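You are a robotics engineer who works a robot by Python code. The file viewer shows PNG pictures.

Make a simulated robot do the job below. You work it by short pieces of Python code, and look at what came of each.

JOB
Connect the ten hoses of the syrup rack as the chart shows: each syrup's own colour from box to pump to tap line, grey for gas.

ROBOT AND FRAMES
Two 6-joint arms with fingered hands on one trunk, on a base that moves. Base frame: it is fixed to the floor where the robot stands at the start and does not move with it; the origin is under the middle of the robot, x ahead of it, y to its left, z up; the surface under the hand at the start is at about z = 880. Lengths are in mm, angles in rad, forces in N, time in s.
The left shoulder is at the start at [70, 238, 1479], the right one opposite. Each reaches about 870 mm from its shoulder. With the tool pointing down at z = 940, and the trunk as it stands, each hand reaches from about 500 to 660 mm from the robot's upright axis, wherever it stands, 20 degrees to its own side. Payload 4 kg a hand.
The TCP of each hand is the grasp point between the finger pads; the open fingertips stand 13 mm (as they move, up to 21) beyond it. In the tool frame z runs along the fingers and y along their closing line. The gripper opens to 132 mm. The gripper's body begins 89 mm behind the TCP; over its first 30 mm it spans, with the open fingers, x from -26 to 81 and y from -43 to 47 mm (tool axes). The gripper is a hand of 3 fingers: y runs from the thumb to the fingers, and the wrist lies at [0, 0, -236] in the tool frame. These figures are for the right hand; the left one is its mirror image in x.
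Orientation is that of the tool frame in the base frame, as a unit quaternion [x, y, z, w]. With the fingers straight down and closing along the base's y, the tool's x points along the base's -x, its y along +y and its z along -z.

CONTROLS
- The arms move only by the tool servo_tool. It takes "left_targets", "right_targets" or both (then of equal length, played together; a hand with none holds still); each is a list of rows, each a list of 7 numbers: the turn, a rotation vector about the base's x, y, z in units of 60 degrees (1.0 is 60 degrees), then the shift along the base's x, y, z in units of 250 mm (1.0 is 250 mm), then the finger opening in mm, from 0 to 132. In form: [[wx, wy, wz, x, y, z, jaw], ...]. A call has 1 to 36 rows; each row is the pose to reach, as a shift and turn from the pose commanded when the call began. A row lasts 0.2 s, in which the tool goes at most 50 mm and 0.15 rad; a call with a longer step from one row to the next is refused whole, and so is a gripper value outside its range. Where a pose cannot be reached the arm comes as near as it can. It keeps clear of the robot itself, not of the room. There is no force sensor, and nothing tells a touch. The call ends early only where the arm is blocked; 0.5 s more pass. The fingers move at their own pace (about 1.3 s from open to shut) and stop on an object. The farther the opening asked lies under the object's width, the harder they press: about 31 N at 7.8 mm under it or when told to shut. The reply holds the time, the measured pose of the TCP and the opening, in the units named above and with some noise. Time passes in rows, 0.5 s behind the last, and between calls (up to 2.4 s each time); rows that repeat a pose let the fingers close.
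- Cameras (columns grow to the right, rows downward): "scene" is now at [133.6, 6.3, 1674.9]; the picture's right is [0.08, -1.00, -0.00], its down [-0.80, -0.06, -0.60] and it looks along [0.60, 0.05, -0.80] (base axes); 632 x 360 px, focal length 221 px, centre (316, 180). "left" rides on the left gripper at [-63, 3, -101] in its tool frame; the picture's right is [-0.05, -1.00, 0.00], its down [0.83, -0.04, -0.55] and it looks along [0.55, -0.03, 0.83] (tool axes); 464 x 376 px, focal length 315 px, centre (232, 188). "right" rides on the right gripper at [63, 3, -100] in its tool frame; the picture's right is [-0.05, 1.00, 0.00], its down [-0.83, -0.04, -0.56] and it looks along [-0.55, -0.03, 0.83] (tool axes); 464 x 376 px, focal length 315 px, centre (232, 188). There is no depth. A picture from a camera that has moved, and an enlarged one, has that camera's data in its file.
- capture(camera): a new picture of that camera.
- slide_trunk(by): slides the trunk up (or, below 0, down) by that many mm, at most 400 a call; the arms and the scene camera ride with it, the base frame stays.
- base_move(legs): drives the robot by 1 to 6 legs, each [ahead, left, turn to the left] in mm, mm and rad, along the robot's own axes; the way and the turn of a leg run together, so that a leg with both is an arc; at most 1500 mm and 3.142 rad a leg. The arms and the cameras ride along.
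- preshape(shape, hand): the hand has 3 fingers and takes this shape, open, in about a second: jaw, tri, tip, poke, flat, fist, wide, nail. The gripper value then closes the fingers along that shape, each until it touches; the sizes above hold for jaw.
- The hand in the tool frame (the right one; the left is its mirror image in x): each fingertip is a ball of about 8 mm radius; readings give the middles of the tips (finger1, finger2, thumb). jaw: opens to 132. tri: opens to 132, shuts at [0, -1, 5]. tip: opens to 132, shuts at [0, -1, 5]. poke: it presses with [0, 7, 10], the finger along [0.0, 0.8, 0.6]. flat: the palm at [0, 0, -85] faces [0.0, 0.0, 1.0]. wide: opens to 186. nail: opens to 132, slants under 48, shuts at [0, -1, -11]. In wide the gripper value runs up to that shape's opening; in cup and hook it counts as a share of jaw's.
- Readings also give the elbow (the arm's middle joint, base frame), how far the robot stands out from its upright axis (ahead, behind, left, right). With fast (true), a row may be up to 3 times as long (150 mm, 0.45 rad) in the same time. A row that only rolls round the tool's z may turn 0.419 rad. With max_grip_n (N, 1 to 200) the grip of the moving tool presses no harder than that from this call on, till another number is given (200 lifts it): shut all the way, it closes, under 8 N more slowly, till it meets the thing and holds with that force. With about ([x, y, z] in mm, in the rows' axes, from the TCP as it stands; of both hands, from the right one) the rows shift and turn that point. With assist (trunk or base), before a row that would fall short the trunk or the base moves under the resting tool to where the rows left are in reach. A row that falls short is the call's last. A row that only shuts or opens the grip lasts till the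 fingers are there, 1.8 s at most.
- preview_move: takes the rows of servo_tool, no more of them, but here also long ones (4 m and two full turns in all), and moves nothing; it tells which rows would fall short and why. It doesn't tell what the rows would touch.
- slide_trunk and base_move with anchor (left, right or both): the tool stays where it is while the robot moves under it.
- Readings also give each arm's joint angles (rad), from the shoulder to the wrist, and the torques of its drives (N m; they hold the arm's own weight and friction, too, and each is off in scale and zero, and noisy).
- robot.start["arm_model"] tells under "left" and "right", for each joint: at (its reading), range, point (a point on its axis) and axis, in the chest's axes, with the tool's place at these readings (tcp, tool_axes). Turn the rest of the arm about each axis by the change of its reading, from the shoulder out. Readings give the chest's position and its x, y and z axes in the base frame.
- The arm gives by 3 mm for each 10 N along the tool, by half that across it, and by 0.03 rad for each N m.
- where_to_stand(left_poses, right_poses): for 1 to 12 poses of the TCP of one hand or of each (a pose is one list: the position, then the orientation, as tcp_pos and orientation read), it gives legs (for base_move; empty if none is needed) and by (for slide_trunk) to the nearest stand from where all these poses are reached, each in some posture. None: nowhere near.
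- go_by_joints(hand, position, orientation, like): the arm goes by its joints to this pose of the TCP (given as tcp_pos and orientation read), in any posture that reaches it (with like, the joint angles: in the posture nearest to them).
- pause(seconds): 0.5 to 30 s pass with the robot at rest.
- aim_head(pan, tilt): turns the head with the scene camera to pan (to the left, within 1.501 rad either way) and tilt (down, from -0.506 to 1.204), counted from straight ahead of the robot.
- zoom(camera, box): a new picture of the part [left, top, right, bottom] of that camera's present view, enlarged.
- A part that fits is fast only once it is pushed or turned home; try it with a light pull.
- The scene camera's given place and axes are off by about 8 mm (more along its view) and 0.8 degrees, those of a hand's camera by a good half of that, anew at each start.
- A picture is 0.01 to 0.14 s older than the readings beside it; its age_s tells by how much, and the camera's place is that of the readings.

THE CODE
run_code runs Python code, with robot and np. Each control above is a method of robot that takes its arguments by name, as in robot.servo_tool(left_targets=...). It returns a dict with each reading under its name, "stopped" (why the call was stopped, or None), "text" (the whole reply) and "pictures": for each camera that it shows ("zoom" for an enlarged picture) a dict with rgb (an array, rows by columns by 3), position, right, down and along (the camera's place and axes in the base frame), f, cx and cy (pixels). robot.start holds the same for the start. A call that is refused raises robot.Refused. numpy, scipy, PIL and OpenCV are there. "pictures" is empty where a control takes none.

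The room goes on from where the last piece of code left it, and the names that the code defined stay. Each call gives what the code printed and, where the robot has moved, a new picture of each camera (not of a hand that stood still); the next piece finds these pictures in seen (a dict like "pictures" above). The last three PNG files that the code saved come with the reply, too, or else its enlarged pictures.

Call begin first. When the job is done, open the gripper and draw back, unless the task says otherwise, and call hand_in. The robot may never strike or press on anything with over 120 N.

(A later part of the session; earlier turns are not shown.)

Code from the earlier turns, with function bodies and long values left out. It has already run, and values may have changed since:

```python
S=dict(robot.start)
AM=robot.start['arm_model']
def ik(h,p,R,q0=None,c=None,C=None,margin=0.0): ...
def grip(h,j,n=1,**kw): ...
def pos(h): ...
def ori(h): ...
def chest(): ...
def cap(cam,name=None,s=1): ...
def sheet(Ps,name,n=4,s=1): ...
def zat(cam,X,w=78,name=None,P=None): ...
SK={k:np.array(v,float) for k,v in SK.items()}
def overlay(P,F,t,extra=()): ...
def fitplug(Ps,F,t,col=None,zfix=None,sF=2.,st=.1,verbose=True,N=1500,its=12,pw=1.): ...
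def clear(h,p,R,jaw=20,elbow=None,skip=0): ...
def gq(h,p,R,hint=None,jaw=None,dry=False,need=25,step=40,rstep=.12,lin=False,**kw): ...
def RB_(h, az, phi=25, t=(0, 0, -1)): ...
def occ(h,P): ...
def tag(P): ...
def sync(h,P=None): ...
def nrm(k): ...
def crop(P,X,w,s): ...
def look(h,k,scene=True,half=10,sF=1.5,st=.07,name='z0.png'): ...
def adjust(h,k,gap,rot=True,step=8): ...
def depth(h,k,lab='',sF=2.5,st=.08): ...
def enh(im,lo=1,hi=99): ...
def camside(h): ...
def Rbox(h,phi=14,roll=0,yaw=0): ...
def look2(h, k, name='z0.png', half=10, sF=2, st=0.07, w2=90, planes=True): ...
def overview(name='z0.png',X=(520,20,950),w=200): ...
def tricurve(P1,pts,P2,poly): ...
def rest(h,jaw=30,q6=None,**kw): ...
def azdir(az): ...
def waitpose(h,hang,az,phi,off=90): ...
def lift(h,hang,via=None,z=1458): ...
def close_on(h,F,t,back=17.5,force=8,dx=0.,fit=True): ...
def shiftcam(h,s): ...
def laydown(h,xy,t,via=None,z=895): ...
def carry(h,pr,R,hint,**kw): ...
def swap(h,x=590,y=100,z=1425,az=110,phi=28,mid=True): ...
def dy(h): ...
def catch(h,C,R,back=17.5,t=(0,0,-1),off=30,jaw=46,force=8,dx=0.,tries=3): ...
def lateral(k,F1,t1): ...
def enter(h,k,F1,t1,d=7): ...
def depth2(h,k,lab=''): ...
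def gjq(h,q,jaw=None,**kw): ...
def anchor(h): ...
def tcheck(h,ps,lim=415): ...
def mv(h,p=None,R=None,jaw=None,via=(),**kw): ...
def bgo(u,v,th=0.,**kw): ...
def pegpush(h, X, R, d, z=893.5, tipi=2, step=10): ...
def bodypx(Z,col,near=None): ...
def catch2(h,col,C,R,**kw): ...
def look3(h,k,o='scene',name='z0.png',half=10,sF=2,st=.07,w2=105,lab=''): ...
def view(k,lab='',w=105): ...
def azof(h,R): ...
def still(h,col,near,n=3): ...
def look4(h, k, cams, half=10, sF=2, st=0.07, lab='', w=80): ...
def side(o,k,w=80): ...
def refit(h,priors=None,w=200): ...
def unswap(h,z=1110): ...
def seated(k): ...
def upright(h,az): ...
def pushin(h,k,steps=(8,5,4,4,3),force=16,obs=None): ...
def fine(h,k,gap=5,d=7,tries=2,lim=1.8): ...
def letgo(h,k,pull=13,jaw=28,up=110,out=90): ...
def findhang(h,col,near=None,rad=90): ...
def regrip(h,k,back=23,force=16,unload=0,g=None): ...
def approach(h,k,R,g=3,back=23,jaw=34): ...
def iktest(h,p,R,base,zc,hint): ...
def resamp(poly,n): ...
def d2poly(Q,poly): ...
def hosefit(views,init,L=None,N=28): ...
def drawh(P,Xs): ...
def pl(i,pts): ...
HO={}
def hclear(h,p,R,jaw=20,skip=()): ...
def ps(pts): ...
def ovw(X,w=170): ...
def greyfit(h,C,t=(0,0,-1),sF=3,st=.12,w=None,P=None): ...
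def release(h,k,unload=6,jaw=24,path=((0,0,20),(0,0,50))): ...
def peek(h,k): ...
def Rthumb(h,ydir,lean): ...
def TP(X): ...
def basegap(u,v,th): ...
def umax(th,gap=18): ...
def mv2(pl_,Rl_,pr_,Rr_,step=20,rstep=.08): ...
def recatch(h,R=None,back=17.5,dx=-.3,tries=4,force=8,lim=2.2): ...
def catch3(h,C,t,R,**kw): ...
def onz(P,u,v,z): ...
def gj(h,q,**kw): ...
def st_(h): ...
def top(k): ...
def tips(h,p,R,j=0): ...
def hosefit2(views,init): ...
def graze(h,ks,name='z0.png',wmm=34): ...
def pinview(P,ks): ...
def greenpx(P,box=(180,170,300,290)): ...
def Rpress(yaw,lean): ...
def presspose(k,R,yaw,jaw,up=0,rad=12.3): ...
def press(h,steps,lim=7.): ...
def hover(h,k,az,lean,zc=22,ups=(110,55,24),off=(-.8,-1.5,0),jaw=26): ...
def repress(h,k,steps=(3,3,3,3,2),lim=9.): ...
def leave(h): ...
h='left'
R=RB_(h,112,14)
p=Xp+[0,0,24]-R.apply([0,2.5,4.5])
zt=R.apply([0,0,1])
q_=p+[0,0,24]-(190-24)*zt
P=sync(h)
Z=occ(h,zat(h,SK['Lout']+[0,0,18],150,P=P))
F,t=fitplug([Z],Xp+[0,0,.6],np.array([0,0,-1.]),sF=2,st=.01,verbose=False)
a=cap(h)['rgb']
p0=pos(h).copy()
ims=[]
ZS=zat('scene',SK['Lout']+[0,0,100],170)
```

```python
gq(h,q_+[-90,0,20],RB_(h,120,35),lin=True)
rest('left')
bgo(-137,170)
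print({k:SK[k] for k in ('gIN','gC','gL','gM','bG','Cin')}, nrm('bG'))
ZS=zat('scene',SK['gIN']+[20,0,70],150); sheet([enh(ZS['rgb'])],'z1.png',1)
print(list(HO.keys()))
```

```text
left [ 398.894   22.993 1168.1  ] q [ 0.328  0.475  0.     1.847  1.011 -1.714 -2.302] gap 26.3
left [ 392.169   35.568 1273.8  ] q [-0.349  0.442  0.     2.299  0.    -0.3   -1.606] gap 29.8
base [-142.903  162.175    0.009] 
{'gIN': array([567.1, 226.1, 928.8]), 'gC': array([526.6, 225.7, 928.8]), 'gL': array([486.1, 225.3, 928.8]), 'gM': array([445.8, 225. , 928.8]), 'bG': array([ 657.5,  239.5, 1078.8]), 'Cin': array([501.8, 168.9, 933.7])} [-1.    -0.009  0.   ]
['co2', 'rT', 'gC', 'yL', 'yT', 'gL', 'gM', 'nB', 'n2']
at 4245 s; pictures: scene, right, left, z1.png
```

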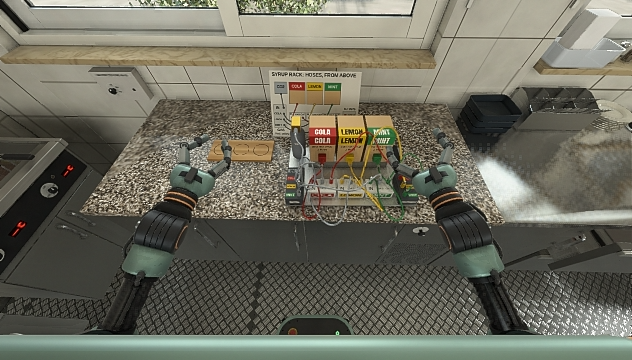

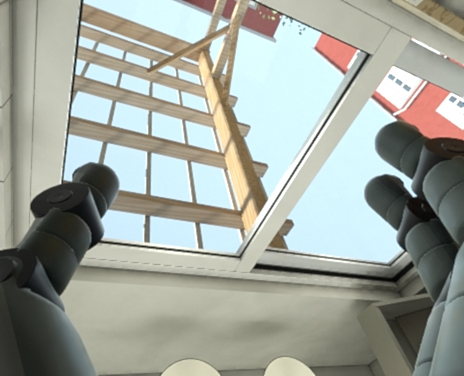

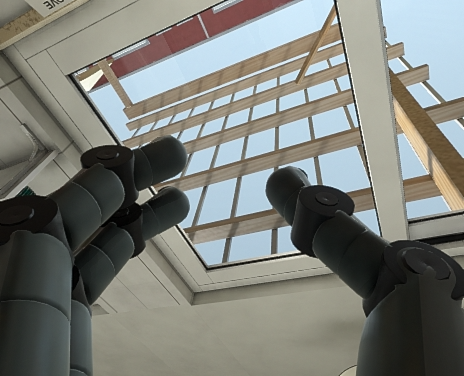

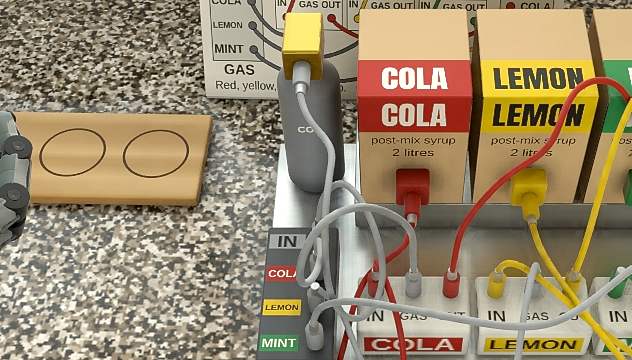

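```python
h='left'
for k_ in ('co2','gC','gL','gM'): print(k_, resamp(HO[k_],12).round().astype(int).tolist())
for az in (60,75,90,105,120,135):
    for ln in (14,30,45):
        R_=RB_(h,az,ln); p_=SK['gIN']+[0,0,22]-R_.apply([0,2.5,4.5])
        print(az,ln,clear(h,p_,R_,26),hclear(h,p_,R_,26))
```

```text
co2 [[567, 226, 965], [566, 215, 1007], [548, 196, 1041], [514, 173, 1038], [480, 165, 1012], [446, 177, 990], [433, 198, 1017], [458, 206, 1049], [499, 208, 1063], [543, 207, 1069], [585, 216, 1072], [621, 239, 1079]]
gC [[527, 226, 965], [508, 221, 1003], [474, 214, 1030], [438, 215, 1054], [411, 219, 1088], [402, 216, 1129], [428, 194, 1149], [453, 168, 1127], [471, 149, 1092], [484, 137, 1054], [498, 134, 1013], [502, 133, 970]]
gL [[486, 225, 966], [470, 199, 939], [431, 182, 932], [391, 164, 929], [354, 142, 928], [325, 111, 933], [325, 73, 949], [356, 53, 970], [394, 45, 990], [434, 37, 1004], [476, 28, 1001], [504, 20, 971]]
gM [[504, -95, 971], [490, -82, 1004], [468, -63, 1031], [442, -38, 1046], [432, -8, 1038], [438, 22, 1015], [431, 60, 1017], [424, 99, 1020], [422, 138, 1020], [423, 177, 1015], [432, 210, 1000], [446, 225, 966]]
60 14 (-2.0, 'f_gC', 3) {'co2': (-13, 13, [605, 228, 1075]), 'gC': (0, 3, [527, 226, 965])}
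60 30 (3.5, 'f_gC', 3) {'co2': (5, 14, [621, 239, 1079]), 'gC': (6, 3, [527, 226, 965])}
60 45 (2.5, 'p_gIN', 0) {'co2': (10, 1, [567, 226, 965]), 'gC': (10, 1, [527, 226, 965])}
75 14 (-5.7, 'f_gC', 3) {'co2': (-5, 13, [605, 228, 1075]), 'gC': (-6, 3, [526, 225, 969])}
75 30 (-3.2, 'f_gC', 3) {'co2': (12, 1, [567, 226, 965]), 'gC': (-2, 3, [526, 225, 969])}
75 45 (0.5, 'f_gC', 3) {'co2': (10, 1, [567, 226, 965]), 'gC': (3, 3, [527, 226, 965])}
90 14 (-4.3, 'f_gC', 3) {'co2': (2, 13, [605, 228, 1075]), 'gC': (-12, 5, [513, 222, 998])}
90 30 (-4.1, 'f_gC', 3) {'co2': (12, 1, [567, 226, 965]), 'gC': (-5, 3, [526, 225, 969])}
90 45 (-4.2, 'f_gC', 3) {'co2': (10, 1, [567, 226, 965]), 'gC': (-4, 3, [526, 225, 969])}
105 14 (-7.4, 'f_gC', 2) {'co2': (10, 13, [601, 226, 1074]), 'gC': (-6, 5, [513, 222, 998]), 'gL': (19, 4, [486, 225, 966])}
105 30 (-5.3, 'p_gC', 2) {'co2': (12, 1, [567, 226, 965]), 'gC': (-13, 5, [515, 222, 995]), 'gL': (17, 4, [486, 225, 966])}
105 45 (-6.1, 'p_gC', 2) {'co2': (10, 1, [567, 226, 965]), 'gC': (-4, 3, [526, 225, 969]), 'gL': (17, 4, [486, 225, 966])}
120 14 (-10.3, 'f_gC', 2) {'co2': (3, 12, [537, 207, 1068]), 'gC': (-9, 4, [515, 222, 995]), 'gL': (19, 4, [486, 225, 966])}
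120 30 (-10.5, 'f_gC', 2) {'co2': (12, 1, [567, 226, 965]), 'gC': (-7, 2, [527, 226, 965]), 'gL': (9, 4, [486, 225, 966])}
120 45 (-10.5, 'p_gC', 2) {'co2': (10, 1, [567, 226, 965]), 'gC': (-9, 5, [515, 222, 995]), 'gL': (3, 4, [486, 225, 966])}
135 14 (-2.4, 'f_gC', 2) {'co2': (-4, 12, [533, 207, 1068]), 'gC': (0, 2, [527, 226, 965])}
135 30 (-5.4, 'p_gC', 2) {'co2': (12, 1, [567, 226, 965]), 'gC': (-2, 2, [527, 226, 965]), 'gL': (14, 4, [486, 225, 966])}
135 45 (-8.9, 'p_gC', 2) {'co2': (10, 1, [567, 226, 965]), 'gC': (-1, 7, [501, 219, 1009]), 'gL': (3, 4, [486, 225, 966])}
at 4245 s; pictures: none, as the robot has not moved
```

```python
print({k:v for k,v in S.items() if 'stand' in k or 'out' in k})
for nm,R_ in [('box14',Rbox(h,14)),('box30',Rbox(h,30)),('box40',Rbox(h,40)),('side20',RB_(h,90,20,t=(1,0,0))),('side30',RB_(h,90,30,t=(1,0,0))),('side40',RB_(h,90,40,t=(1,0,0)))]:
    p_=SK['bG']+[-21,0,0]-R_.apply([0,2.5,4.5])
    print(nm,R_.as_matrix().T.round(2).tolist(),clear(h,p_,R_,26),hclear(h,p_,R_,26))
```

```text
{'stands out': [555.0, 268.0, 441.0, 445.0], 'left hand out of reach, approached as far as the arm can': "row 1 (row 1: the arm can't take that pose from this posture; short by 8.0 mm and 0.052 rad)", "left joints allow a turn about the tool's z of": [1.396, -4.538], 'right hand out of reach, approached as far as the arm can': "row 9 (row 9: the arm can't take that pose from this posture; short by 36.0 mm and 0.052 rad)", "right joints allow a turn about the tool's z of": [4.538, -1.396]}
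box14 [[-0.24, 0.0, -0.97], [0.0, 1.0, 0.0], [0.97, 0.0, -0.24]] (9.1, 'co2', 0) {'co2': (8, 19, [482, 208, 1059]), 'gC': (-37, 16, [402, 216, 1129])}
box30 [[-0.5, 0.0, -0.87], [0.0, 1.0, 0.0], [0.87, 0.0, -0.5]] (6.1, 'co2', 0) {'co2': (13, 1, [621, 239, 1079]), 'gC': (1, 16, [420, 203, 1150])}
box40 [[-0.64, 0.0, -0.77], [0.0, 1.0, 0.0], [0.77, 0.0, -0.64]] (4.4, 'co2', 0) {'co2': (12, 1, [621, 239, 1079])}
side20 [[-0.34, -0.94, 0.0], [0.0, 0.0, -1.0], [0.94, -0.34, -0.0]] (7.9, 'co2', 0) {'co2': (13, 1, [621, 239, 1079])}
side30 [[-0.5, -0.87, 0.0], [0.0, 0.0, -1.0], [0.87, -0.5, 0.0]] (6.1, 'co2', 0) {'co2': (12, 1, [618, 237, 1078])}
side40 [[-0.64, -0.77, -0.0], [0.0, 0.0, -1.0], [0.77, -0.64, -0.0]] (4.4, 'co2', 0) {'co2': (11, 1, [618, 237, 1078])}
at 4245 s; pictures: none, as the robot has not moved
```

```python
print(chest()[0], [AM['left']['range'][i] for i in range(7)])
zc_=chest()[0][2]
Rs=RB_(h,90,20,t=(1,0,0)); ps_=SK['bG']+[-21,0,0]-Rs.apply([0,2.5,4.5])
for b_ in [(-140,60,0),(-140,0,0),(-170,-40,0),(-140,160,0)]:
    for hint in ([0,.3,0,1.8,0,0,0],[0,.3,0,1.8,0,0,-1.5],[0,.3,0,1.8,.5,-.5,-2.]):
        print(b_,iktest(h,ps_,Rs,b_,zc_,np.array(hint,float)))
print()
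for az,ln in [(60,30),(60,35),(65,40)]:
    Rg=RB_(h,az,ln); pg=SK['gIN']+[0,0,21]-Rg.apply([0,2.5,4.5])
    for b_ in [(-137,0,0),(-137,100,0),(-120,250,-.35),(-100,350,-.5),(-80,420,-.7),(-60,450,-.9)]:
        print(az,ln,b_,iktest(h,pg,Rg,b_,zc_,np.array([.7,.1,0,1,.3,-1.4,-2.8])))
```

```text
[-139.023  157.474 1472.8  ] [[-1.15192, 2.96706], [-0.40143, 2.56563], [0.0, 0.0], [0.03491, 2.51327], [-2.86234, 2.86234], [-2.00713, 2.00713], [-3.00197, 3.00197]]
(-140, 60, 0) (array([ 0.55,  0.05,  0.  ,  0.67, -0.83,  0.52, -2.33]), np.float64(0.0), array([ 124.,  309., 1217.]))
(-140, 60, 0) (array([ 0.55,  0.05,  0.  ,  0.67, -0.83,  0.52, -2.33]), np.float64(0.0), array([ 124.,  309., 1217.]))
(-140, 60, 0) (array([ 0.55,  0.05,  0.  ,  0.67, -0.83,  0.52, -2.33]), np.float64(0.0), array([ 124.,  309., 1217.]))
(-140, 0, 0) (array([ 0.59,  0.15,  0.  ,  0.59, -0.82,  0.61, -2.29]), np.float64(0.0), array([ 132.,  280., 1227.]))
(-140, 0, 0) (array([ 0.59,  0.15,  0.  ,  0.59, -0.82,  0.61, -2.29]), np.float64(0.0), array([ 132.,  280., 1227.]))
(-140, 0, 0) (array([ 0.59,  0.15,  0.  ,  0.59, -0.82,  0.61, -2.29]), np.float64(0.0), array([ 132.,  280., 1227.]))
(-170, -40, 0) (array([ 0.83,  0.19,  0.  ,  0.19, -0.75,  0.72, -2.41]), np.float64(12.8), array([ 153.,  254., 1283.]))
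(-170, -40, 0) (array([ 0.83,  0.19,  0.  ,  0.19, -0.75,  0.72, -2.41]), np.float64(12.8), array([ 153.,  254., 1283.]))
(-170, -40, 0) (array([ 0.83,  0.19,  0.  ,  0.19, -0.75,  0.72, -2.41]), np.float64(12.8), array([ 153.,  254., 1283.]))
(-140, 160, 0) (array([ 0.57, -0.12,  0.  ,  0.63, -0.71,  0.44, -2.58]), np.float64(0.0), array([ 128.,  355., 1223.]))
(-140, 160, 0) (array([ 0.57, -0.12,  0.  ,  0.63, -0.71,  0.44, -2.58]), np.float64(0.0), array([ 128.,  355., 1223.]))
(-140, 160, 0) (array([ 0.57, -0.12,  0.  ,  0.63, -0.71,  0.44, -2.58]), np.float64(0.0), array([ 128.,  355., 1223.]))

60 30 (-137, 0, 0) (array([ 0.97, -0.03,  0.  ,  0.35,  0.09, -1.23, -3.  ]), np.float64(168.9), array([ 215.,  223., 1317.]))
60 30 (-137, 100, 0) (array([ 1.01, -0.16,  0.  ,  0.25,  0.06, -1.15, -3.  ]), np.float64(148.6), array([ 218.,  283., 1332.]))
60 30 (-120, 250, -0.35) (array([ 0.7 ,  0.07,  0.  ,  0.79,  0.41, -1.44, -3.  ]), np.float64(95.3), array([ 250.,  389., 1250.]))
60 30 (-100, 350, -0.5) (array([ 0.67,  0.1 ,  0.  ,  0.81,  0.48, -1.42, -3.  ]), np.float64(67.4), array([ 284.,  442., 1243.]))
60 30 (-80, 420, -0.7) (array([ 0.58,  0.23,  0.  ,  0.91,  0.64, -1.42, -3.  ]), np.float64(39.9), array([ 322.,  484., 1229.]))
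60 30 (-60, 450, -0.9) (array([ 0.41,  0.44,  0.  ,  1.03,  0.9 , -1.39, -3.  ]), np.float64(14.5), array([ 364.,  513., 1221.]))
60 35 (-137, 0, 0) (array([ 0.84,  0.03,  0.  ,  0.61,  0.29, -1.38, -3.  ]), np.float64(176.4), array([ 193.,  243., 1283.]))
60 35 (-137, 100, 0) (array([ 0.93, -0.12,  0.  ,  0.42,  0.19, -1.27, -3.  ]), np.float64(157.2), array([ 207.,  295., 1308.]))
60 35 (-120, 250, -0.35) (array([ 0.68,  0.1 ,  0.  ,  0.83,  0.51, -1.45, -3.  ]), np.float64(101.4), array([ 247.,  400., 1244.]))
60 35 (-100, 350, -0.5) (array([ 0.65,  0.12,  0.  ,  0.84,  0.57, -1.42, -3.  ]), np.float64(73.9), array([ 283.,  453., 1238.]))
60 35 (-80, 420, -0.7) (array([ 0.55,  0.26,  0.  ,  0.92,  0.73, -1.4 , -3.  ]), np.float64(46.8), array([ 321.,  494., 1226.]))
60 35 (-60, 450, -0.9) (array([ 0.38,  0.47,  0.  ,  1.04,  0.99, -1.36, -3.  ]), np.float64(22.5), array([ 363.,  524., 1220.]))
65 40 (-137, 0, 0) (array([ 0.79,  0.08,  0.  ,  0.7 ,  0.45, -1.41, -3.  ]), np.float64(168.5), array([ 181.,  260., 1269.]))
65 40 (-137, 100, 0) (array([ 0.86, -0.07,  0.  ,  0.56,  0.36, -1.33, -3.  ]), np.float64(150.5), array([ 195.,  312., 1287.]))
65 40 (-120, 250, -0.35) (array([ 0.65,  0.14,  0.  ,  0.84,  0.63, -1.42, -3.  ]), np.float64(93.7), array([ 245.,  413., 1240.]))
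65 40 (-100, 350, -0.5) (array([ 0.62,  0.16,  0.  ,  0.85,  0.69, -1.38, -3.  ]), np.float64(67.0), array([ 281.,  465., 1234.]))
65 40 (-80, 420, -0.7) (array([ 0.53,  0.29,  0.  ,  0.91,  0.86, -1.35, -3.  ]), np.float64(41.0), array([ 321.,  506., 1223.]))
65 40 (-60, 450, -0.9) (array([ 0.34,  0.49,  0.  ,  1.03,  1.12, -1.29, -3.  ]), np.float64(18.7), array([ 362.,  537., 1218.]))
at 4245 s; pictures: none, as the robot has not moved
```

```python
for az,ln in [(50,30),(60,30),(60,35),(65,40),(70,40)]:
    Rg=RB_(h,az,ln); pg=SK['gIN']+[0,0,21]-Rg.apply([0,2.5,4.5])
    print(az,ln,clear(h,pg,Rg,24),hclear(h,pg,Rg,24))
    for b_ in [(-137,100,0),(-137,160,0),(-120,250,-.2),(-120,250,-.35),(-100,350,-.5)]:
        print('   ',b_,iktest(h,pg,Rg,b_,zc_,np.array([.7,.1,0,1,.3,-1.4,2.5])),iktest(h,pg,Rg,b_,zc_-100,np.array([.7,.1,0,1,.3,-1.4,2.5]))[:2])
```

```text
50 30 (-3.8, 'co2', 14) {'co2': (-4, 14, [621, 239, 1079]), 'gC': (11, 3, [527, 226, 965])}
    (-137, 100, 0) (array([ 1.04, -0.03,  0.  ,  0.19,  0.38, -1.23,  2.41]), np.float64(92.8), array([ 225.,  323., 1336.])) (array([ 1.18, -0.03,  0.  ,  0.19,  0.39, -1.44,  2.45]), np.float64(68.6))
    (-137, 160, 0) (array([ 1.03, -0.11,  0.  ,  0.19,  0.36, -1.19,  2.48]), np.float64(95.6), array([ 223.,  358., 1336.])) (array([ 1.17, -0.11,  0.  ,  0.19,  0.38, -1.4 ,  2.53]), np.float64(71.2))
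    (-120, 250, -0.2) (array([ 1.01, -0.03,  0.  ,  0.19,  0.44, -1.23,  2.57]), np.float64(65.8), array([ 276.,  397., 1330.])) (array([ 1.16, -0.03,  0.  ,  0.19,  0.45, -1.45,  2.62]), np.float64(40.5))
    (-120, 250, -0.35) (array([ 1.  ,  0.12,  0.  ,  0.19,  0.53, -1.29,  2.55]), np.float64(45.2), array([ 306.,  385., 1326.])) (array([ 1.14,  0.14,  0.  ,  0.19,  0.51, -1.52,  2.6 ]), np.float64(19.3))
    (-100, 350, -0.5) (array([ 0.98,  0.13,  0.  ,  0.19,  0.58, -1.28,  2.66]), np.float64(30.5), array([ 341.,  423., 1323.])) (array([ 1.13,  0.15,  0.  ,  0.19,  0.56, -1.51,  2.72]), np.float64(3.9))
60 30 (3.0, 'p_gIN', 0) {'co2': (5, 14, [621, 239, 1079]), 'gC': (6, 3, [527, 226, 965])}
    (-137, 100, 0) (array([ 1.03, -0.02,  0.  ,  0.19,  0.43, -1.19,  2.54]), np.float64(83.1), array([ 223.,  327., 1333.])) (array([ 1.17, -0.01,  0.  ,  0.19,  0.44, -1.41,  2.59]), np.float64(58.1))
    (-137, 160, 0) (array([ 1.02, -0.1 ,  0.  ,  0.19,  0.41, -1.15,  2.61]), np.float64(85.4), array([ 222.,  362., 1333.])) (array([ 1.16, -0.09,  0.  ,  0.19,  0.43, -1.36,  2.66]), np.float64(60.2))
    (-120, 250, -0.2) (array([ 1.  , -0.02,  0.  ,  0.19,  0.49, -1.19,  2.7 ]), np.float64(54.9), array([ 275.,  401., 1327.])) (array([ 1.15, -0.01,  0.  ,  0.19,  0.49, -1.41,  2.76]), np.float64(28.8))
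    (-120, 250, -0.35) (array([ 0.98,  0.13,  0.  ,  0.19,  0.58, -1.26,  2.68]), np.float64(34.3), array([ 305.,  389., 1323.])) (array([ 1.13,  0.15,  0.  ,  0.19,  0.56, -1.49,  2.74]), np.float64(7.7))
    (-100, 350, -0.5) (array([ 0.97,  0.14,  0.  ,  0.19,  0.62, -1.24,  2.79]), np.float64(18.9), array([ 340.,  427., 1319.])) (array([ 0.92,  0.16,  0.  ,  0.59,  0.62, -1.6 ,  2.97]), np.float64(0.0))
60 35 (2.6, 'p_gIN', 0) {'co2': (11, 1, [567, 226, 965]), 'gC': (7, 3, [527, 226, 965])}
    (-137, 100, 0) (array([ 1.02, -0.  ,  0.  ,  0.19,  0.51, -1.22,  2.52]), np.float64(91.0), array([ 223.,  333., 1332.])) (array([ 1.16,  0.01,  0.  ,  0.19,  0.51, -1.43,  2.57]), np.float64(65.8))
    (-137, 160, 0) (array([ 1.02, -0.08,  0.  ,  0.19,  0.49, -1.17,  2.58]), np.float64(92.6), array([ 221.,  368., 1331.])) (array([ 1.15, -0.07,  0.  ,  0.19,  0.5 , -1.38,  2.64]), np.float64(66.9))
    (-120, 250, -0.2) (array([ 0.99, -0.  ,  0.  ,  0.19,  0.57, -1.21,  2.66]), np.float64(61.3), array([ 275.,  408., 1324.])) (array([ 1.14,  0.01,  0.  ,  0.19,  0.57, -1.42,  2.73]), np.float64(34.6))
    (-120, 250, -0.35) (array([ 0.97,  0.16,  0.  ,  0.19,  0.67, -1.27,  2.64]), np.float64(41.1), array([ 305.,  396., 1320.])) (array([ 1.12,  0.17,  0.  ,  0.19,  0.65, -1.5 ,  2.71]), np.float64(13.9))
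    (-100, 350, -0.5) (array([ 0.95,  0.16,  0.  ,  0.19,  0.72, -1.25,  2.74]), np.float64(24.6), array([ 341.,  435., 1316.])) (array([ 0.97,  0.19,  0.  ,  0.45,  0.71, -1.57,  2.9 ]), np.float64(0.0))
65 40 (1.9, 'p_gIN', 0) {'co2': (10, 1, [567, 226, 965]), 'gC': (6, 3, [527, 226, 965])}
    (-137, 100, 0) (array([ 1.  ,  0.02,  0.  ,  0.19,  0.61, -1.22,  2.56]), np.float64(92.8), array([ 220.,  341., 1327.])) (array([ 1.14,  0.04,  0.  ,  0.19,  0.62, -1.42,  2.62]), np.float64(66.6))
    (-137, 160, 0) (array([ 1.  , -0.06,  0.  ,  0.19,  0.59, -1.17,  2.62]), np.float64(93.4), array([ 219.,  376., 1326.])) (array([ 1.14, -0.05,  0.  ,  0.19,  0.61, -1.37,  2.69]), np.float64(66.7))
    (-120, 250, -0.2) (array([ 0.97,  0.02,  0.  ,  0.19,  0.68, -1.2 ,  2.69]), np.float64(61.1), array([ 274.,  416., 1319.])) (array([ 1.12,  0.04,  0.  ,  0.19,  0.68, -1.41,  2.76]), np.float64(33.1))
    (-120, 250, -0.35) (array([ 0.95,  0.18,  0.  ,  0.19,  0.78, -1.27,  2.66]), np.float64(41.3), array([ 303.,  405., 1315.])) (array([ 1.09,  0.2 ,  0.  ,  0.19,  0.76, -1.49,  2.74]), np.float64(12.8))
    (-100, 350, -0.5) (array([ 0.93,  0.19,  0.  ,  0.19,  0.84, -1.24,  2.75]), np.float64(23.4), array([ 340.,  445., 1309.])) (array([ 0.9 ,  0.22,  0.  ,  0.53,  0.83, -1.56,  2.96]), np.float64(0.0))
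70 40 (1.4, 'f_gC', 3) {'co2': (10, 1, [567, 226, 965]), 'gC': (4, 3, [527, 226, 965])}
    (-137, 100, 0) (array([ 1.  ,  0.03,  0.  ,  0.19,  0.64, -1.19,  2.61]), np.float64(86.1), array([ 219.,  343., 1325.])) (array([ 1.13,  0.04,  0.  ,  0.19,  0.64, -1.4 ,  2.68]), np.float64(59.3))
    (-137, 160, 0) (array([ 0.99, -0.05,  0.  ,  0.19,  0.62, -1.14,  2.68]), np.float64(86.4), array([ 218.,  377., 1324.])) (array([ 1.13, -0.04,  0.  ,  0.19,  0.63, -1.35,  2.75]), np.float64(59.1))
    (-120, 250, -0.2) (array([ 0.97,  0.03,  0.  ,  0.19,  0.71, -1.17,  2.74]), np.float64(53.8), array([ 273.,  418., 1317.])) (array([ 1.11,  0.04,  0.  ,  0.19,  0.7 , -1.39,  2.82]), np.float64(25.2))
    (-120, 250, -0.35) (array([ 0.94,  0.19,  0.  ,  0.19,  0.81, -1.24,  2.71]), np.float64(34.0), array([ 302.,  407., 1312.])) (array([ 1.08,  0.21,  0.  ,  0.19,  0.78, -1.47,  2.8 ]), np.float64(5.0))
    (-100, 350, -0.5) (array([ 0.92,  0.19,  0.  ,  0.19,  0.86, -1.21,  2.8 ]), np.float64(15.8), array([ 339.,  446., 1307.])) (array([ 0.89,  0.23,  0.  ,  0.54,  0.86, -1.53,  3.  ]), np.float64(8.9))
at 4245 s; pictures: none, as the robot has not moved
```

```python
bgo(-137,70)
zs=Rs.apply([0,0,1])
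pre=ps_-150*zs+[0,40,0]
print(pre,hclear(h,pre,Rs,26),clear(h,pre,Rs,26))
gq(h,pre+[-40,40,130],Rs,hint=[.2,.2,0,1.6,-.8,.4,-2.2],jaw=26,dry=True,lin=True)
for d in (150,110,70,40,20,0):
    pp=ps_-d*zs
    print(d,ik(h,pp,Rs,q0=np.array([.5,.05,0,.7,-.8,.5,-2.3])),hclear(h,pp,Rs,26))
```

```text
base [-135.853   68.748    0.002] 
[ 491.317  332.342 1081.3  ] {} (98.8, 'gas', 5)
left q1 [-0.194  0.641  0.     1.882 -1.274  0.174 -1.232] rows 12 clear (224.7, 'f_gM', 5) hands 376.1 min [ 401.149  321.087 1211.3  ] max [ 451.317  372.342 1266.901]
150 (array([-0.009,  0.179,  0.   ,  1.421, -1.015,  0.406, -1.973]), np.float64(1.6070378375493147e-12)) {}
110 (array([ 0.113,  0.131,  0.   ,  1.289, -1.053,  0.418, -1.987]), np.float64(1.3449690195971455e-13)) {}
70 (array([ 0.243,  0.09 ,  0.   ,  1.128, -1.035,  0.433, -2.054]), np.float64(2.1460165883016668e-13)) {}
40 (array([ 0.351,  0.063,  0.   ,  0.98 , -0.982,  0.45 , -2.143]), np.float64(2.173899092490515e-13)) {'co2': (11, 1, [605, 228, 1075]), 'gC': (24, 19, [418, 219, 1077])}
20 (array([ 0.432,  0.048,  0.   ,  0.86 , -0.925,  0.468, -2.223]), np.float64(1.0758914711941611e-11)) {'co2': (5, 1, [611, 232, 1076])}
0 (array([ 0.526,  0.033,  0.   ,  0.71 , -0.847,  0.498, -2.326]), np.float64(2.926226380394606e-11)) {'co2': (13, 1, [621, 239, 1079])}
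at 4247 s; pictures: scene, right, left
```

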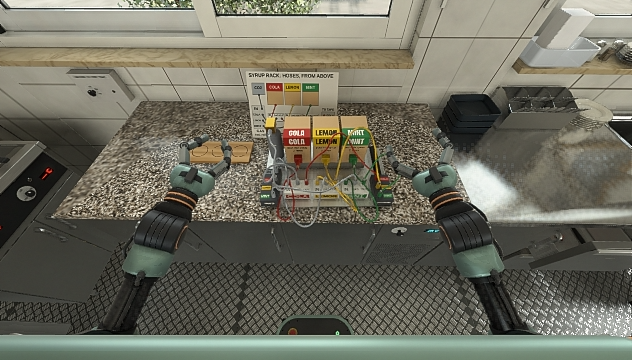

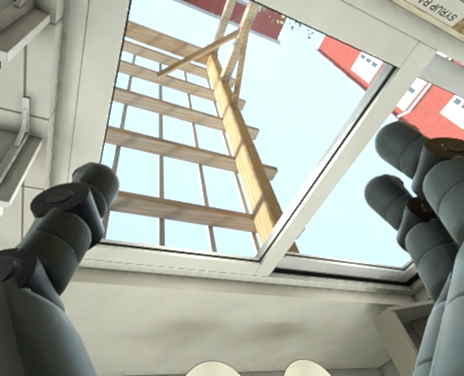

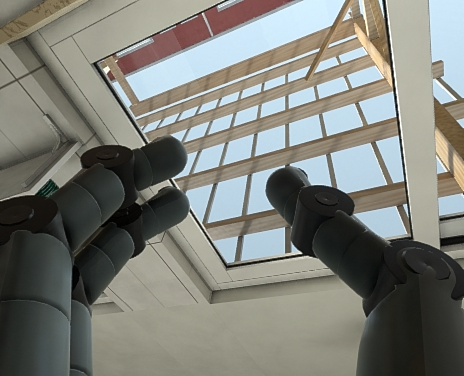

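```python
gq(h,pre+[-40,40,130],Rs,hint=[.2,.2,0,1.6,-.8,.4,-2.2],jaw=26,lin=True)
gq(h,pre+[0,10,0],Rs,lin=True); a=cap(h)['rgb']
mv(h,ps_+[-45,60,0],Rs,step=20); 
P=sync(h); Z=occ(h,zat(h,SK['bG']+[-15,0,0],150,P=P))
F,t=fitplug([Z],SK['bG']+[-.6,0,0],np.array([1.,0,0]),sF=2,st=.01,verbose=False); print(F-SK['bG'],t,round(fitplug.score,1))
sheet([a,P['rgb'],overlay(Z,F,t)],'z0.png',3)
```

```text
Traceback (most recent call last):
  File "code556", line 1, in <module>
    gq(h,pre+[-40,40,130],Rs,hint=[.2,.2,0,1.6,-.8,.4,-2.2],jaw=26,lin=True)
    ~~^^^^^^^^^^^^^^^^^^^^^^^^^^^^^^^^^^^^^^^^^^^^^^^^^^^^^^^^^^^^^^^^^^^^^^
  File "code31", line 51, in gq
    return mv(h,via=[(a,b,j) for a,b,_ in W[:-1]],p=p,R=R,jaw=j,step=49,rstep=.149,**kw)
  File "code125", line 14, in mv
    tcheck(h,[np.array(w[0],float) for w in list(via)+[(p,)] if w[0] is not None]+[pos(h)]); return _mv0(h,p,R,jaw,via=via,**kw)
                                                                                                    ~~~~^^^^^^^^^^^^^^^^^^^^^^^^
  File "code19", line 38, in mv
    if 'every row is in reach' not in t: raise Short(t.split('\n')[0])
                                         ^^^^^^^^^^^^^^^^^^^^^^^^^^^^^
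Short: left hand would fall short: row 6, 7, 8 (row 6: the arm can't take that pose from this posture; short by 6.0 mm and 0.07 rad; another posture of the arm reaches the last pose; with assist the robot looks for a place from which the rows are in reach)
at 4247 s; pictures: scene
```

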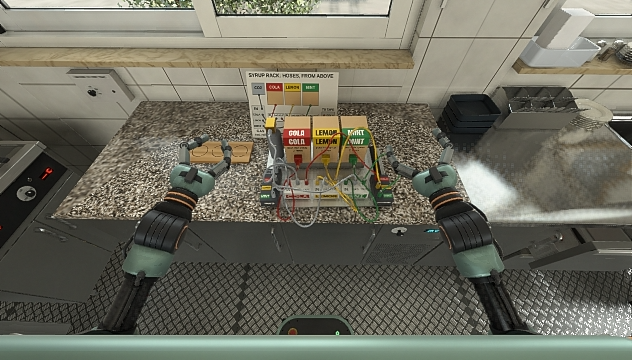

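```python
try:
    gq(h,pre+[-10,30,60],Rs,hint=[.2,.2,0,1.6,-.8,.4,-2.2],jaw=26,dry=True)
    gq(h,pre+[-10,30,60],Rs,hint=[.2,.2,0,1.6,-.8,.4,-2.2],jaw=26)
except Exception as e: print(e)
```

```text
left q1 [-0.069  0.425  0.     1.6   -1.026  0.34  -1.696] rows 12 clear (165.3, 'gas', 5) hands 382.1 min [ 407.117  327.584 1141.3  ] max [ 481.317  362.36  1267.987]
left [ 481.684  367.372 1141.2  ] q [-0.077  0.436  0.     1.616 -1.044  0.332 -1.669] gap 26.7
at 4249 s; pictures: scene, right, left
```

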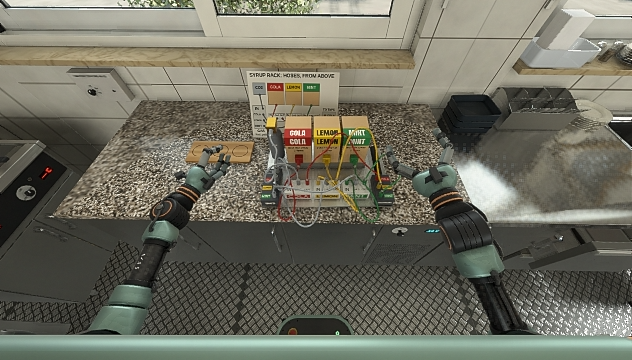

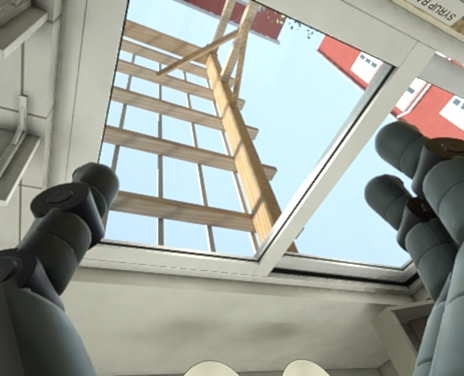

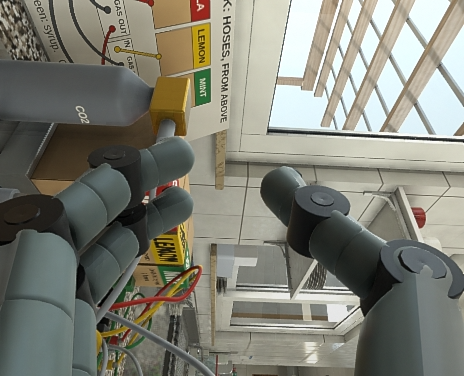

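```python
mv(h,ps_+[-70,75,0],Rs,step=25); a=cap(h)['rgb']
mv(h,ps_+[-20,38,0],Rs,step=15); 
P=sync(h); Z=occ(h,zat(h,SK['bG']+[-15,0,0],150,P=P))
F,t=fitplug([Z],SK['bG']+[-.6,0,0],np.array([1.,0,0]),sF=2,st=.01,verbose=False); print(F-SK['bG'],t,round(fitplug.score,1))
sheet([a,P['rgb'],overlay(Z,F,t)],'z0.png',3)
```

```text
left [ 561.36   313.148 1081.   ] q [ 0.225  0.187  0.     1.136 -0.956  0.475 -2.044] gap 26.7
left [ 611.67   282.265 1082.   ] q [ 0.417  0.106  0.     0.885 -0.939  0.492 -2.157] gap 26.7
[-2.078  0.173  1.244] [ 1.    -0.003  0.003] 34.1
at 4253 s; pictures: scene, left, z0.png
```

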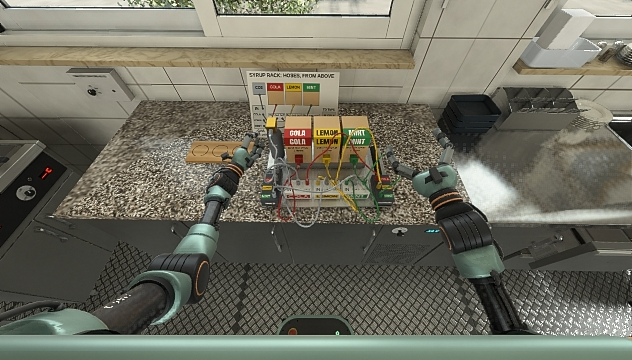

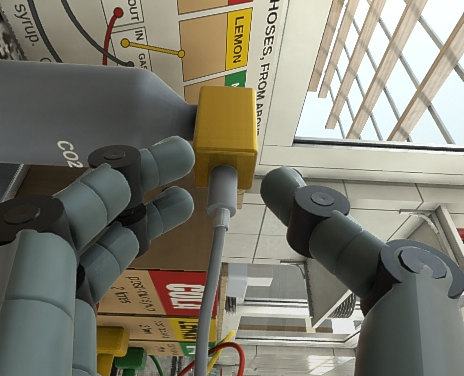

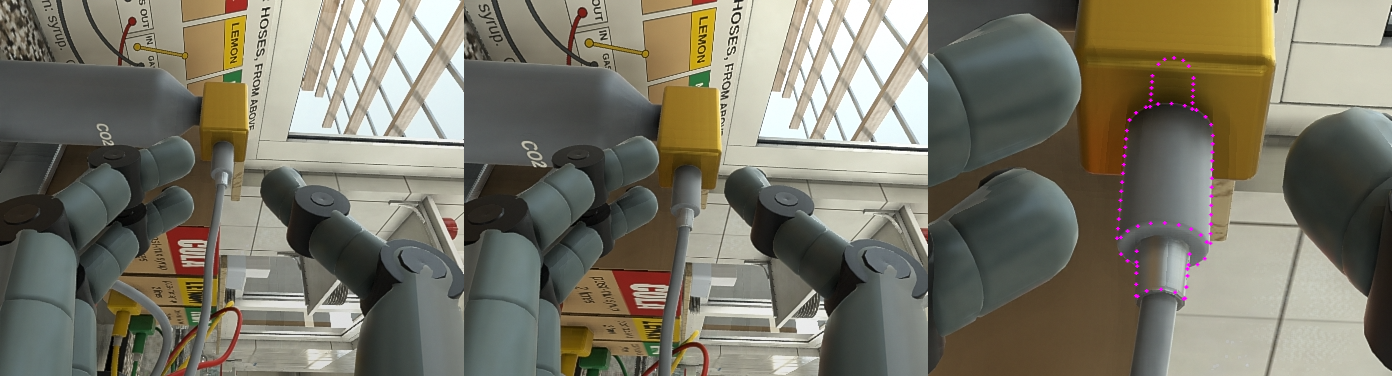

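```python
Xb=F.copy(); pb=Xb+[-20,0,0]-Rs.apply([0,2.5,4.5])
mv(h,pb+[-8,18,0],Rs,step=8)
P=sync(h); Z=occ(h,zat(h,SK['bG']+[-15,0,0],150,P=P))
F,t=fitplug([Z],Xb,np.array([1.,0,0]),sF=2,st=.01,verbose=False); print(F-SK['bG'],t,round(fitplug.score,1))
o1=overlay(Z,F,t)
Xb=F.copy(); pb=Xb+[-20,0,0]-Rs.apply([0,2.5,4.5])
mv(h,pb,Rs,step=6)
print('tips rel plug',(pos(h)+ori(h).apply(S[h+'_fingertips'])-Xb).round(1).tolist())
P=sync(h); Z=occ(h,zat(h,SK['bG']+[-15,0,0],150,P=P))
F,t=fitplug([Z],Xb,np.array([1.,0,0]),sF=2,st=.01,verbose=False); print(F-SK['bG'],t,round(fitplug.score,1))
sheet([o1,P['rgb'],overlay(Z,F,t)],'z0.png',3)
```

```text
left [ 625.549  259.679 1082.4  ] q [ 0.471  0.061  0.     0.81  -0.913  0.483 -2.227] gap 26.7
[-1.626  1.362  0.421] [1.    0.002 0.003] 34.4
left [ 629.678  241.859 1082.6  ] q [ 0.501  0.03   0.     0.759 -0.869  0.483 -2.304] gap 26.7
tips rel plug [[-18.1, 10.4, -16.9], [-25.0, -12.4, -17.6], [-23.1, -0.9, 26.0]]
[-1.936  0.611  0.337] [1.    0.004 0.005] 35.6
at 4256 s; pictures: scene, left, z0.png
```

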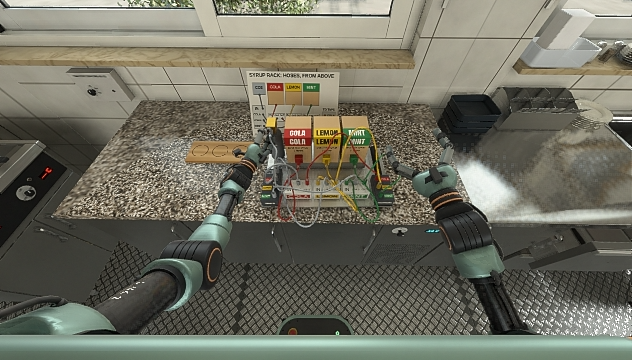

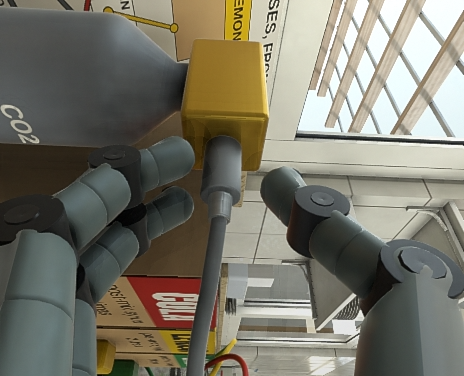

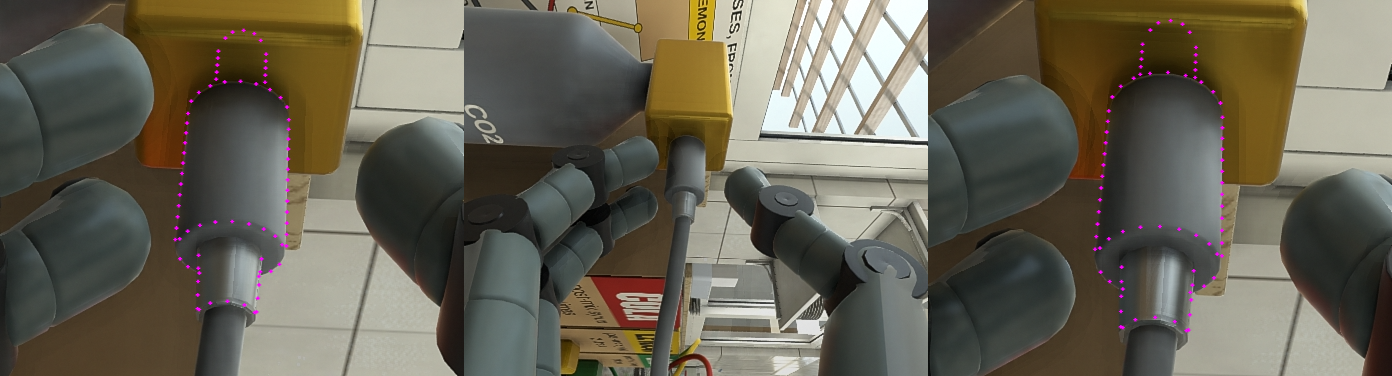

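```python
pb=pb+[1,0,-1.2]; mv(h,pb,Rs,step=3,quiet=True)
grip(h,0,4,max_grip_n=14); print(S[h+'_finger_gap'],S[h+'_fingertips'],dy(h))
za=zat(h,SK['bG']+[-12,0,0],150)
t0=np.array(S[h+'_joint torques']); p0=pos(h).copy(); tot=0
if abs(dy(h))<6:
    for d in (2,2,1.5,1.5,1.5):
        mv(h,pos(h)+[d,0,0],step=2,quiet=True); tot+=d; dt=np.array(S[h+'_joint torques'])-t0
        print('cmd',tot,'moved',np.round(pos(h)-p0,1),'dtau',np.round(dt,1),S[h+'_fingertips'][2])
        if abs(dt[0])>8: break
zb=zat(h,SK['bG']+[-12,0,0],150)
sheet([enh(za['rgb']),enh(zb['rgb'])],'z0.png',2)
```

```text
7.4 [[-12.4, 9.9, 5.1], [12.0, 12.0, 5.3], [-0.6, -12.4, 4.2]] -2.0999999999999996
cmd 2 moved [ 0.3  0.  -0.5] dtau [ 0.9 -0.6 -0.   0.2  0.  -0.2 -0. ] [-0.6, -12.4, 4.2]
cmd 4 moved [ 0.7  0.1 -0.7] dtau [ 2.8 -0.4  0.  -0.3  0.1 -0.2 -0.1] [-0.6, -12.4, 4.2]
cmd 5.5 moved [ 1.1 -0.2  0.4] dtau [ 3.8  0.1 -0.2 -0.1  0.2 -0.5 -0.1] [-0.6, -12.4, 4.2]
cmd 7.0 moved [ 1.6 -0.2  0.5] dtau [ 5.   0.2 -0.2  0.4  0.1 -0.7 -0. ] [-0.6, -12.4, 4.2]
cmd 8.5 moved [ 1.1 -0.3  0.3] dtau [ 4.8  0.2 -0.1  0.8  0.1 -1.  -0. ] [-0.6, -12.4, 4.2]
at 4261 s; pictures: scene, left, z0.png
```

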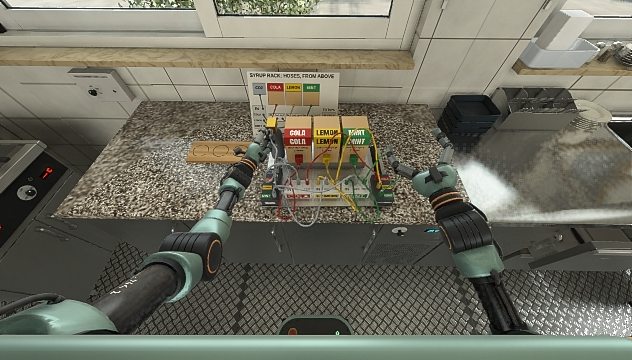

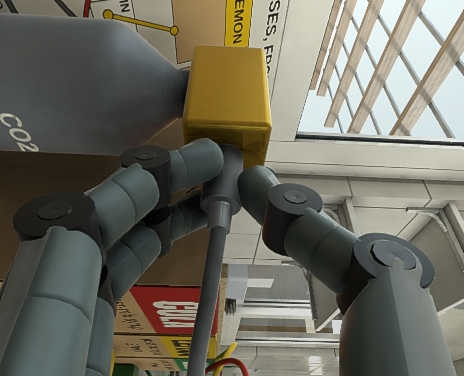

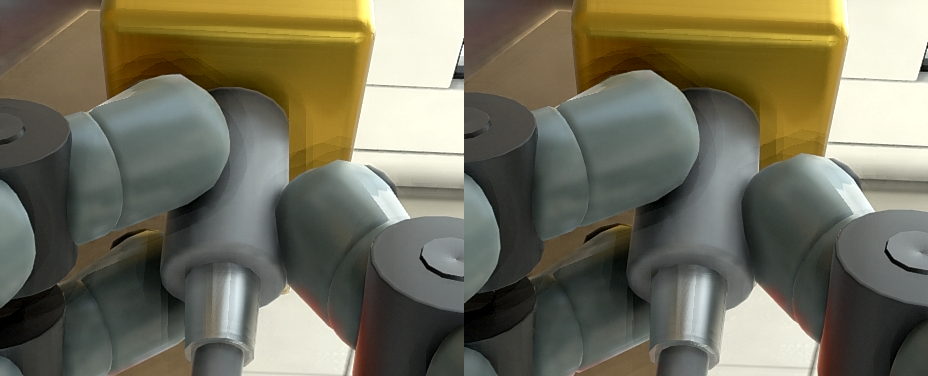

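```python
def stepu(ds):
    global tot
    for d in ds:
        mv(h,pos(h)+[d,0,0],step=2,quiet=True); tot+=d; dt=np.array(S[h+'_joint torques'])-t0
        print('cmd',tot,'moved',np.round(pos(h)-p0,1),'dtau',np.round(dt,1)[[0,1,3]],S[h+'_fingertips'][2])
stepu([1.5,1.5])
z1=zat(h,SK['bG']+[-12,0,0],150)
stepu([-5,-5,-2,-2,-1.5])
z2=zat(h,SK['bG']+[-12,0,0],150)
stepu([4,4,3,2,2])
z3=zat(h,SK['bG']+[-12,0,0],150)
stepu([-4,-3])
grip(h,26,2,max_grip_n=10)
mv(h,pb+[-6,20,0],Rs,step=8)
sheet([enh(z1['rgb']),enh(z2['rgb']),enh(z3['rgb']),cap(h)['rgb']],'z0.png',4)
```

```text
cmd 10.0 moved [ 1.3 -0.4 -0.6] dtau [6.3 0.5 0.5] [-0.6, -12.4, 4.2]
cmd 11.5 moved [ 3.  -0.4  0.1] dtau [6.6 0.1 0.5] [-0.6, -12.4, 4.2]
cmd 6.5 moved [ 3.  -0.4  0.1] dtau [ 2.2 -1.3 -0.2] [-0.6, -12.4, 4.2]
cmd 1.5 moved [3.  0.1 0.5] dtau [-1.5 -0.8 -1.4] [-0.6, -12.4, 4.2]
cmd -0.5 moved [2.6 0.2 0.5] dtau [-2.5 -0.8 -1.3] [-0.6, -12.4, 4.2]
cmd -2.5 moved [ 1.9 -0.2 -0.3] dtau [-3.4 -1.2 -1.2] [-0.6, -12.4, 4.2]
cmd -4.0 moved [ 1.4 -0.2 -0.1] dtau [-3.9 -1.2 -1.1] [-0.6, -12.4, 4.2]
cmd 0.0 moved [ 1.7 -0.3 -0.3] dtau [-1.4 -0.8 -1.4] [-0.6, -12.4, 4.2]
cmd 4.0 moved [ 2.3 -0.3 -0.6] dtau [ 1.6 -0.3 -0.9] [-0.6, -12.4, 4.2]
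cmd 7.0 moved [ 2.1 -0.4 -1.6] dtau [ 2.6 -0.4 -0.7] [0.3, -12.0, 2.8]
cmd 9.0 moved [ 2.4 -0.5 -1.7] dtau [ 4.1 -0.4 -0.4] [0.3, -12.0, 2.8]
cmd 11.0 moved [ 2.7  1.6 -0.6] dtau [5.5 0.  0.1] [0.3, -12.0, 2.8]
cmd 7.0 moved [ 2.5  1.6 -0.4] dtau [ 2.2 -0.2 -0.2] [0.3, -12.0, 2.8]
cmd 4.0 moved [ 2.2  1.6 -0.2] dtau [ 1.6 -0.5 -0. ] [0.3, -12.0, 2.8]
left [ 625.401  260.616 1081.9  ] q [ 0.478  0.066  0.     0.796 -0.904  0.49  -2.236] gap 26.1
at 4273 s; pictures: scene, left, z0.png
```

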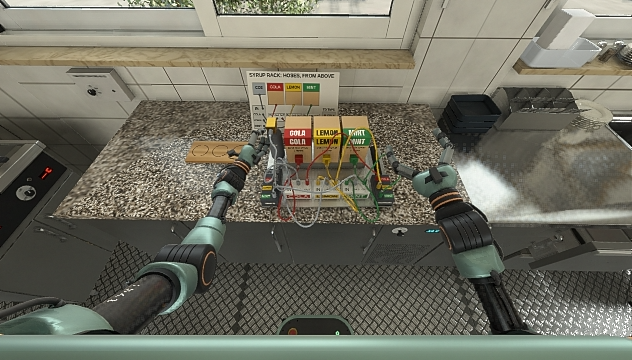

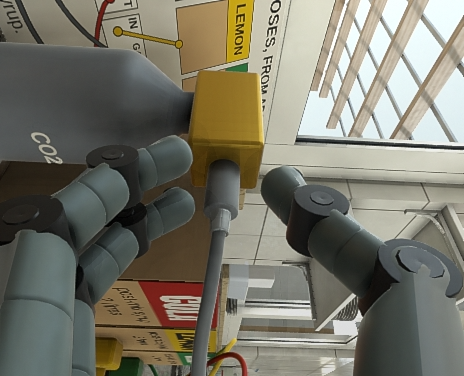

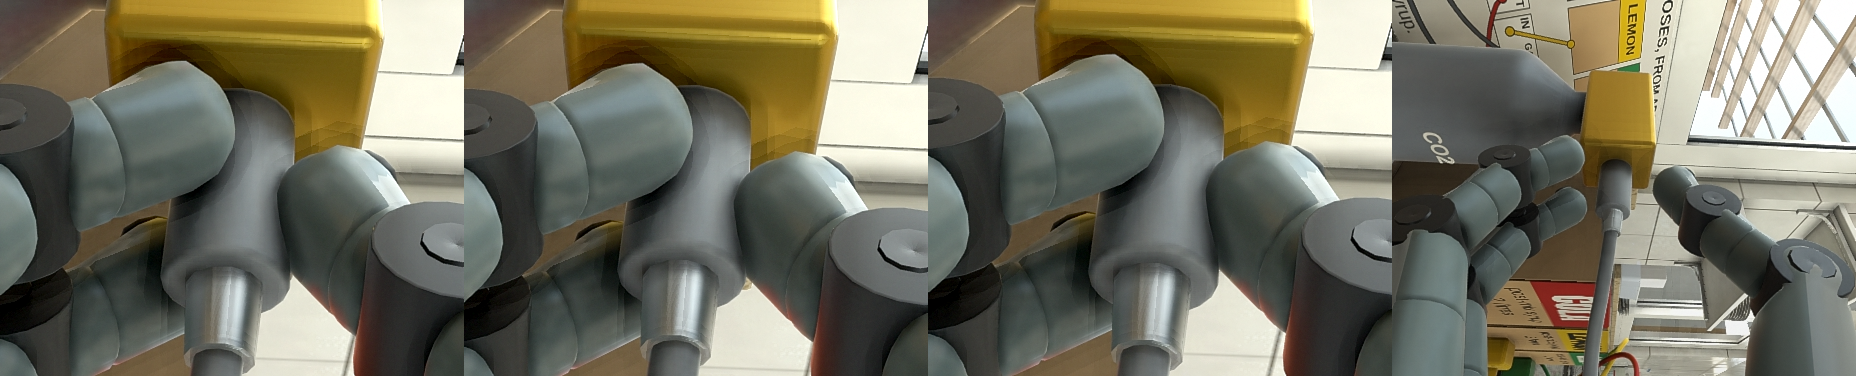

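```python
mv(h,pb+[-25,70,0],Rs,step=15,quiet=True)
Rv=RB_(h,90,52,t=(1,0,0)); pv_=np.array([656.5,430,1079])-Rv.apply([-63,3,-101]); print(pv_,ik(h,pv_,Rv),clear(h,pv_,Rv,26))
```

```text
[ 669.037  311.624 1082.   ] (array([ 0.897,  0.237,  0.   ,  0.188, -1.243,  0.988, -2.06 ]), np.float64(63.9524442396989)) (26.3, 'co2', 1)
at 4274 s; pictures: scene, left
```

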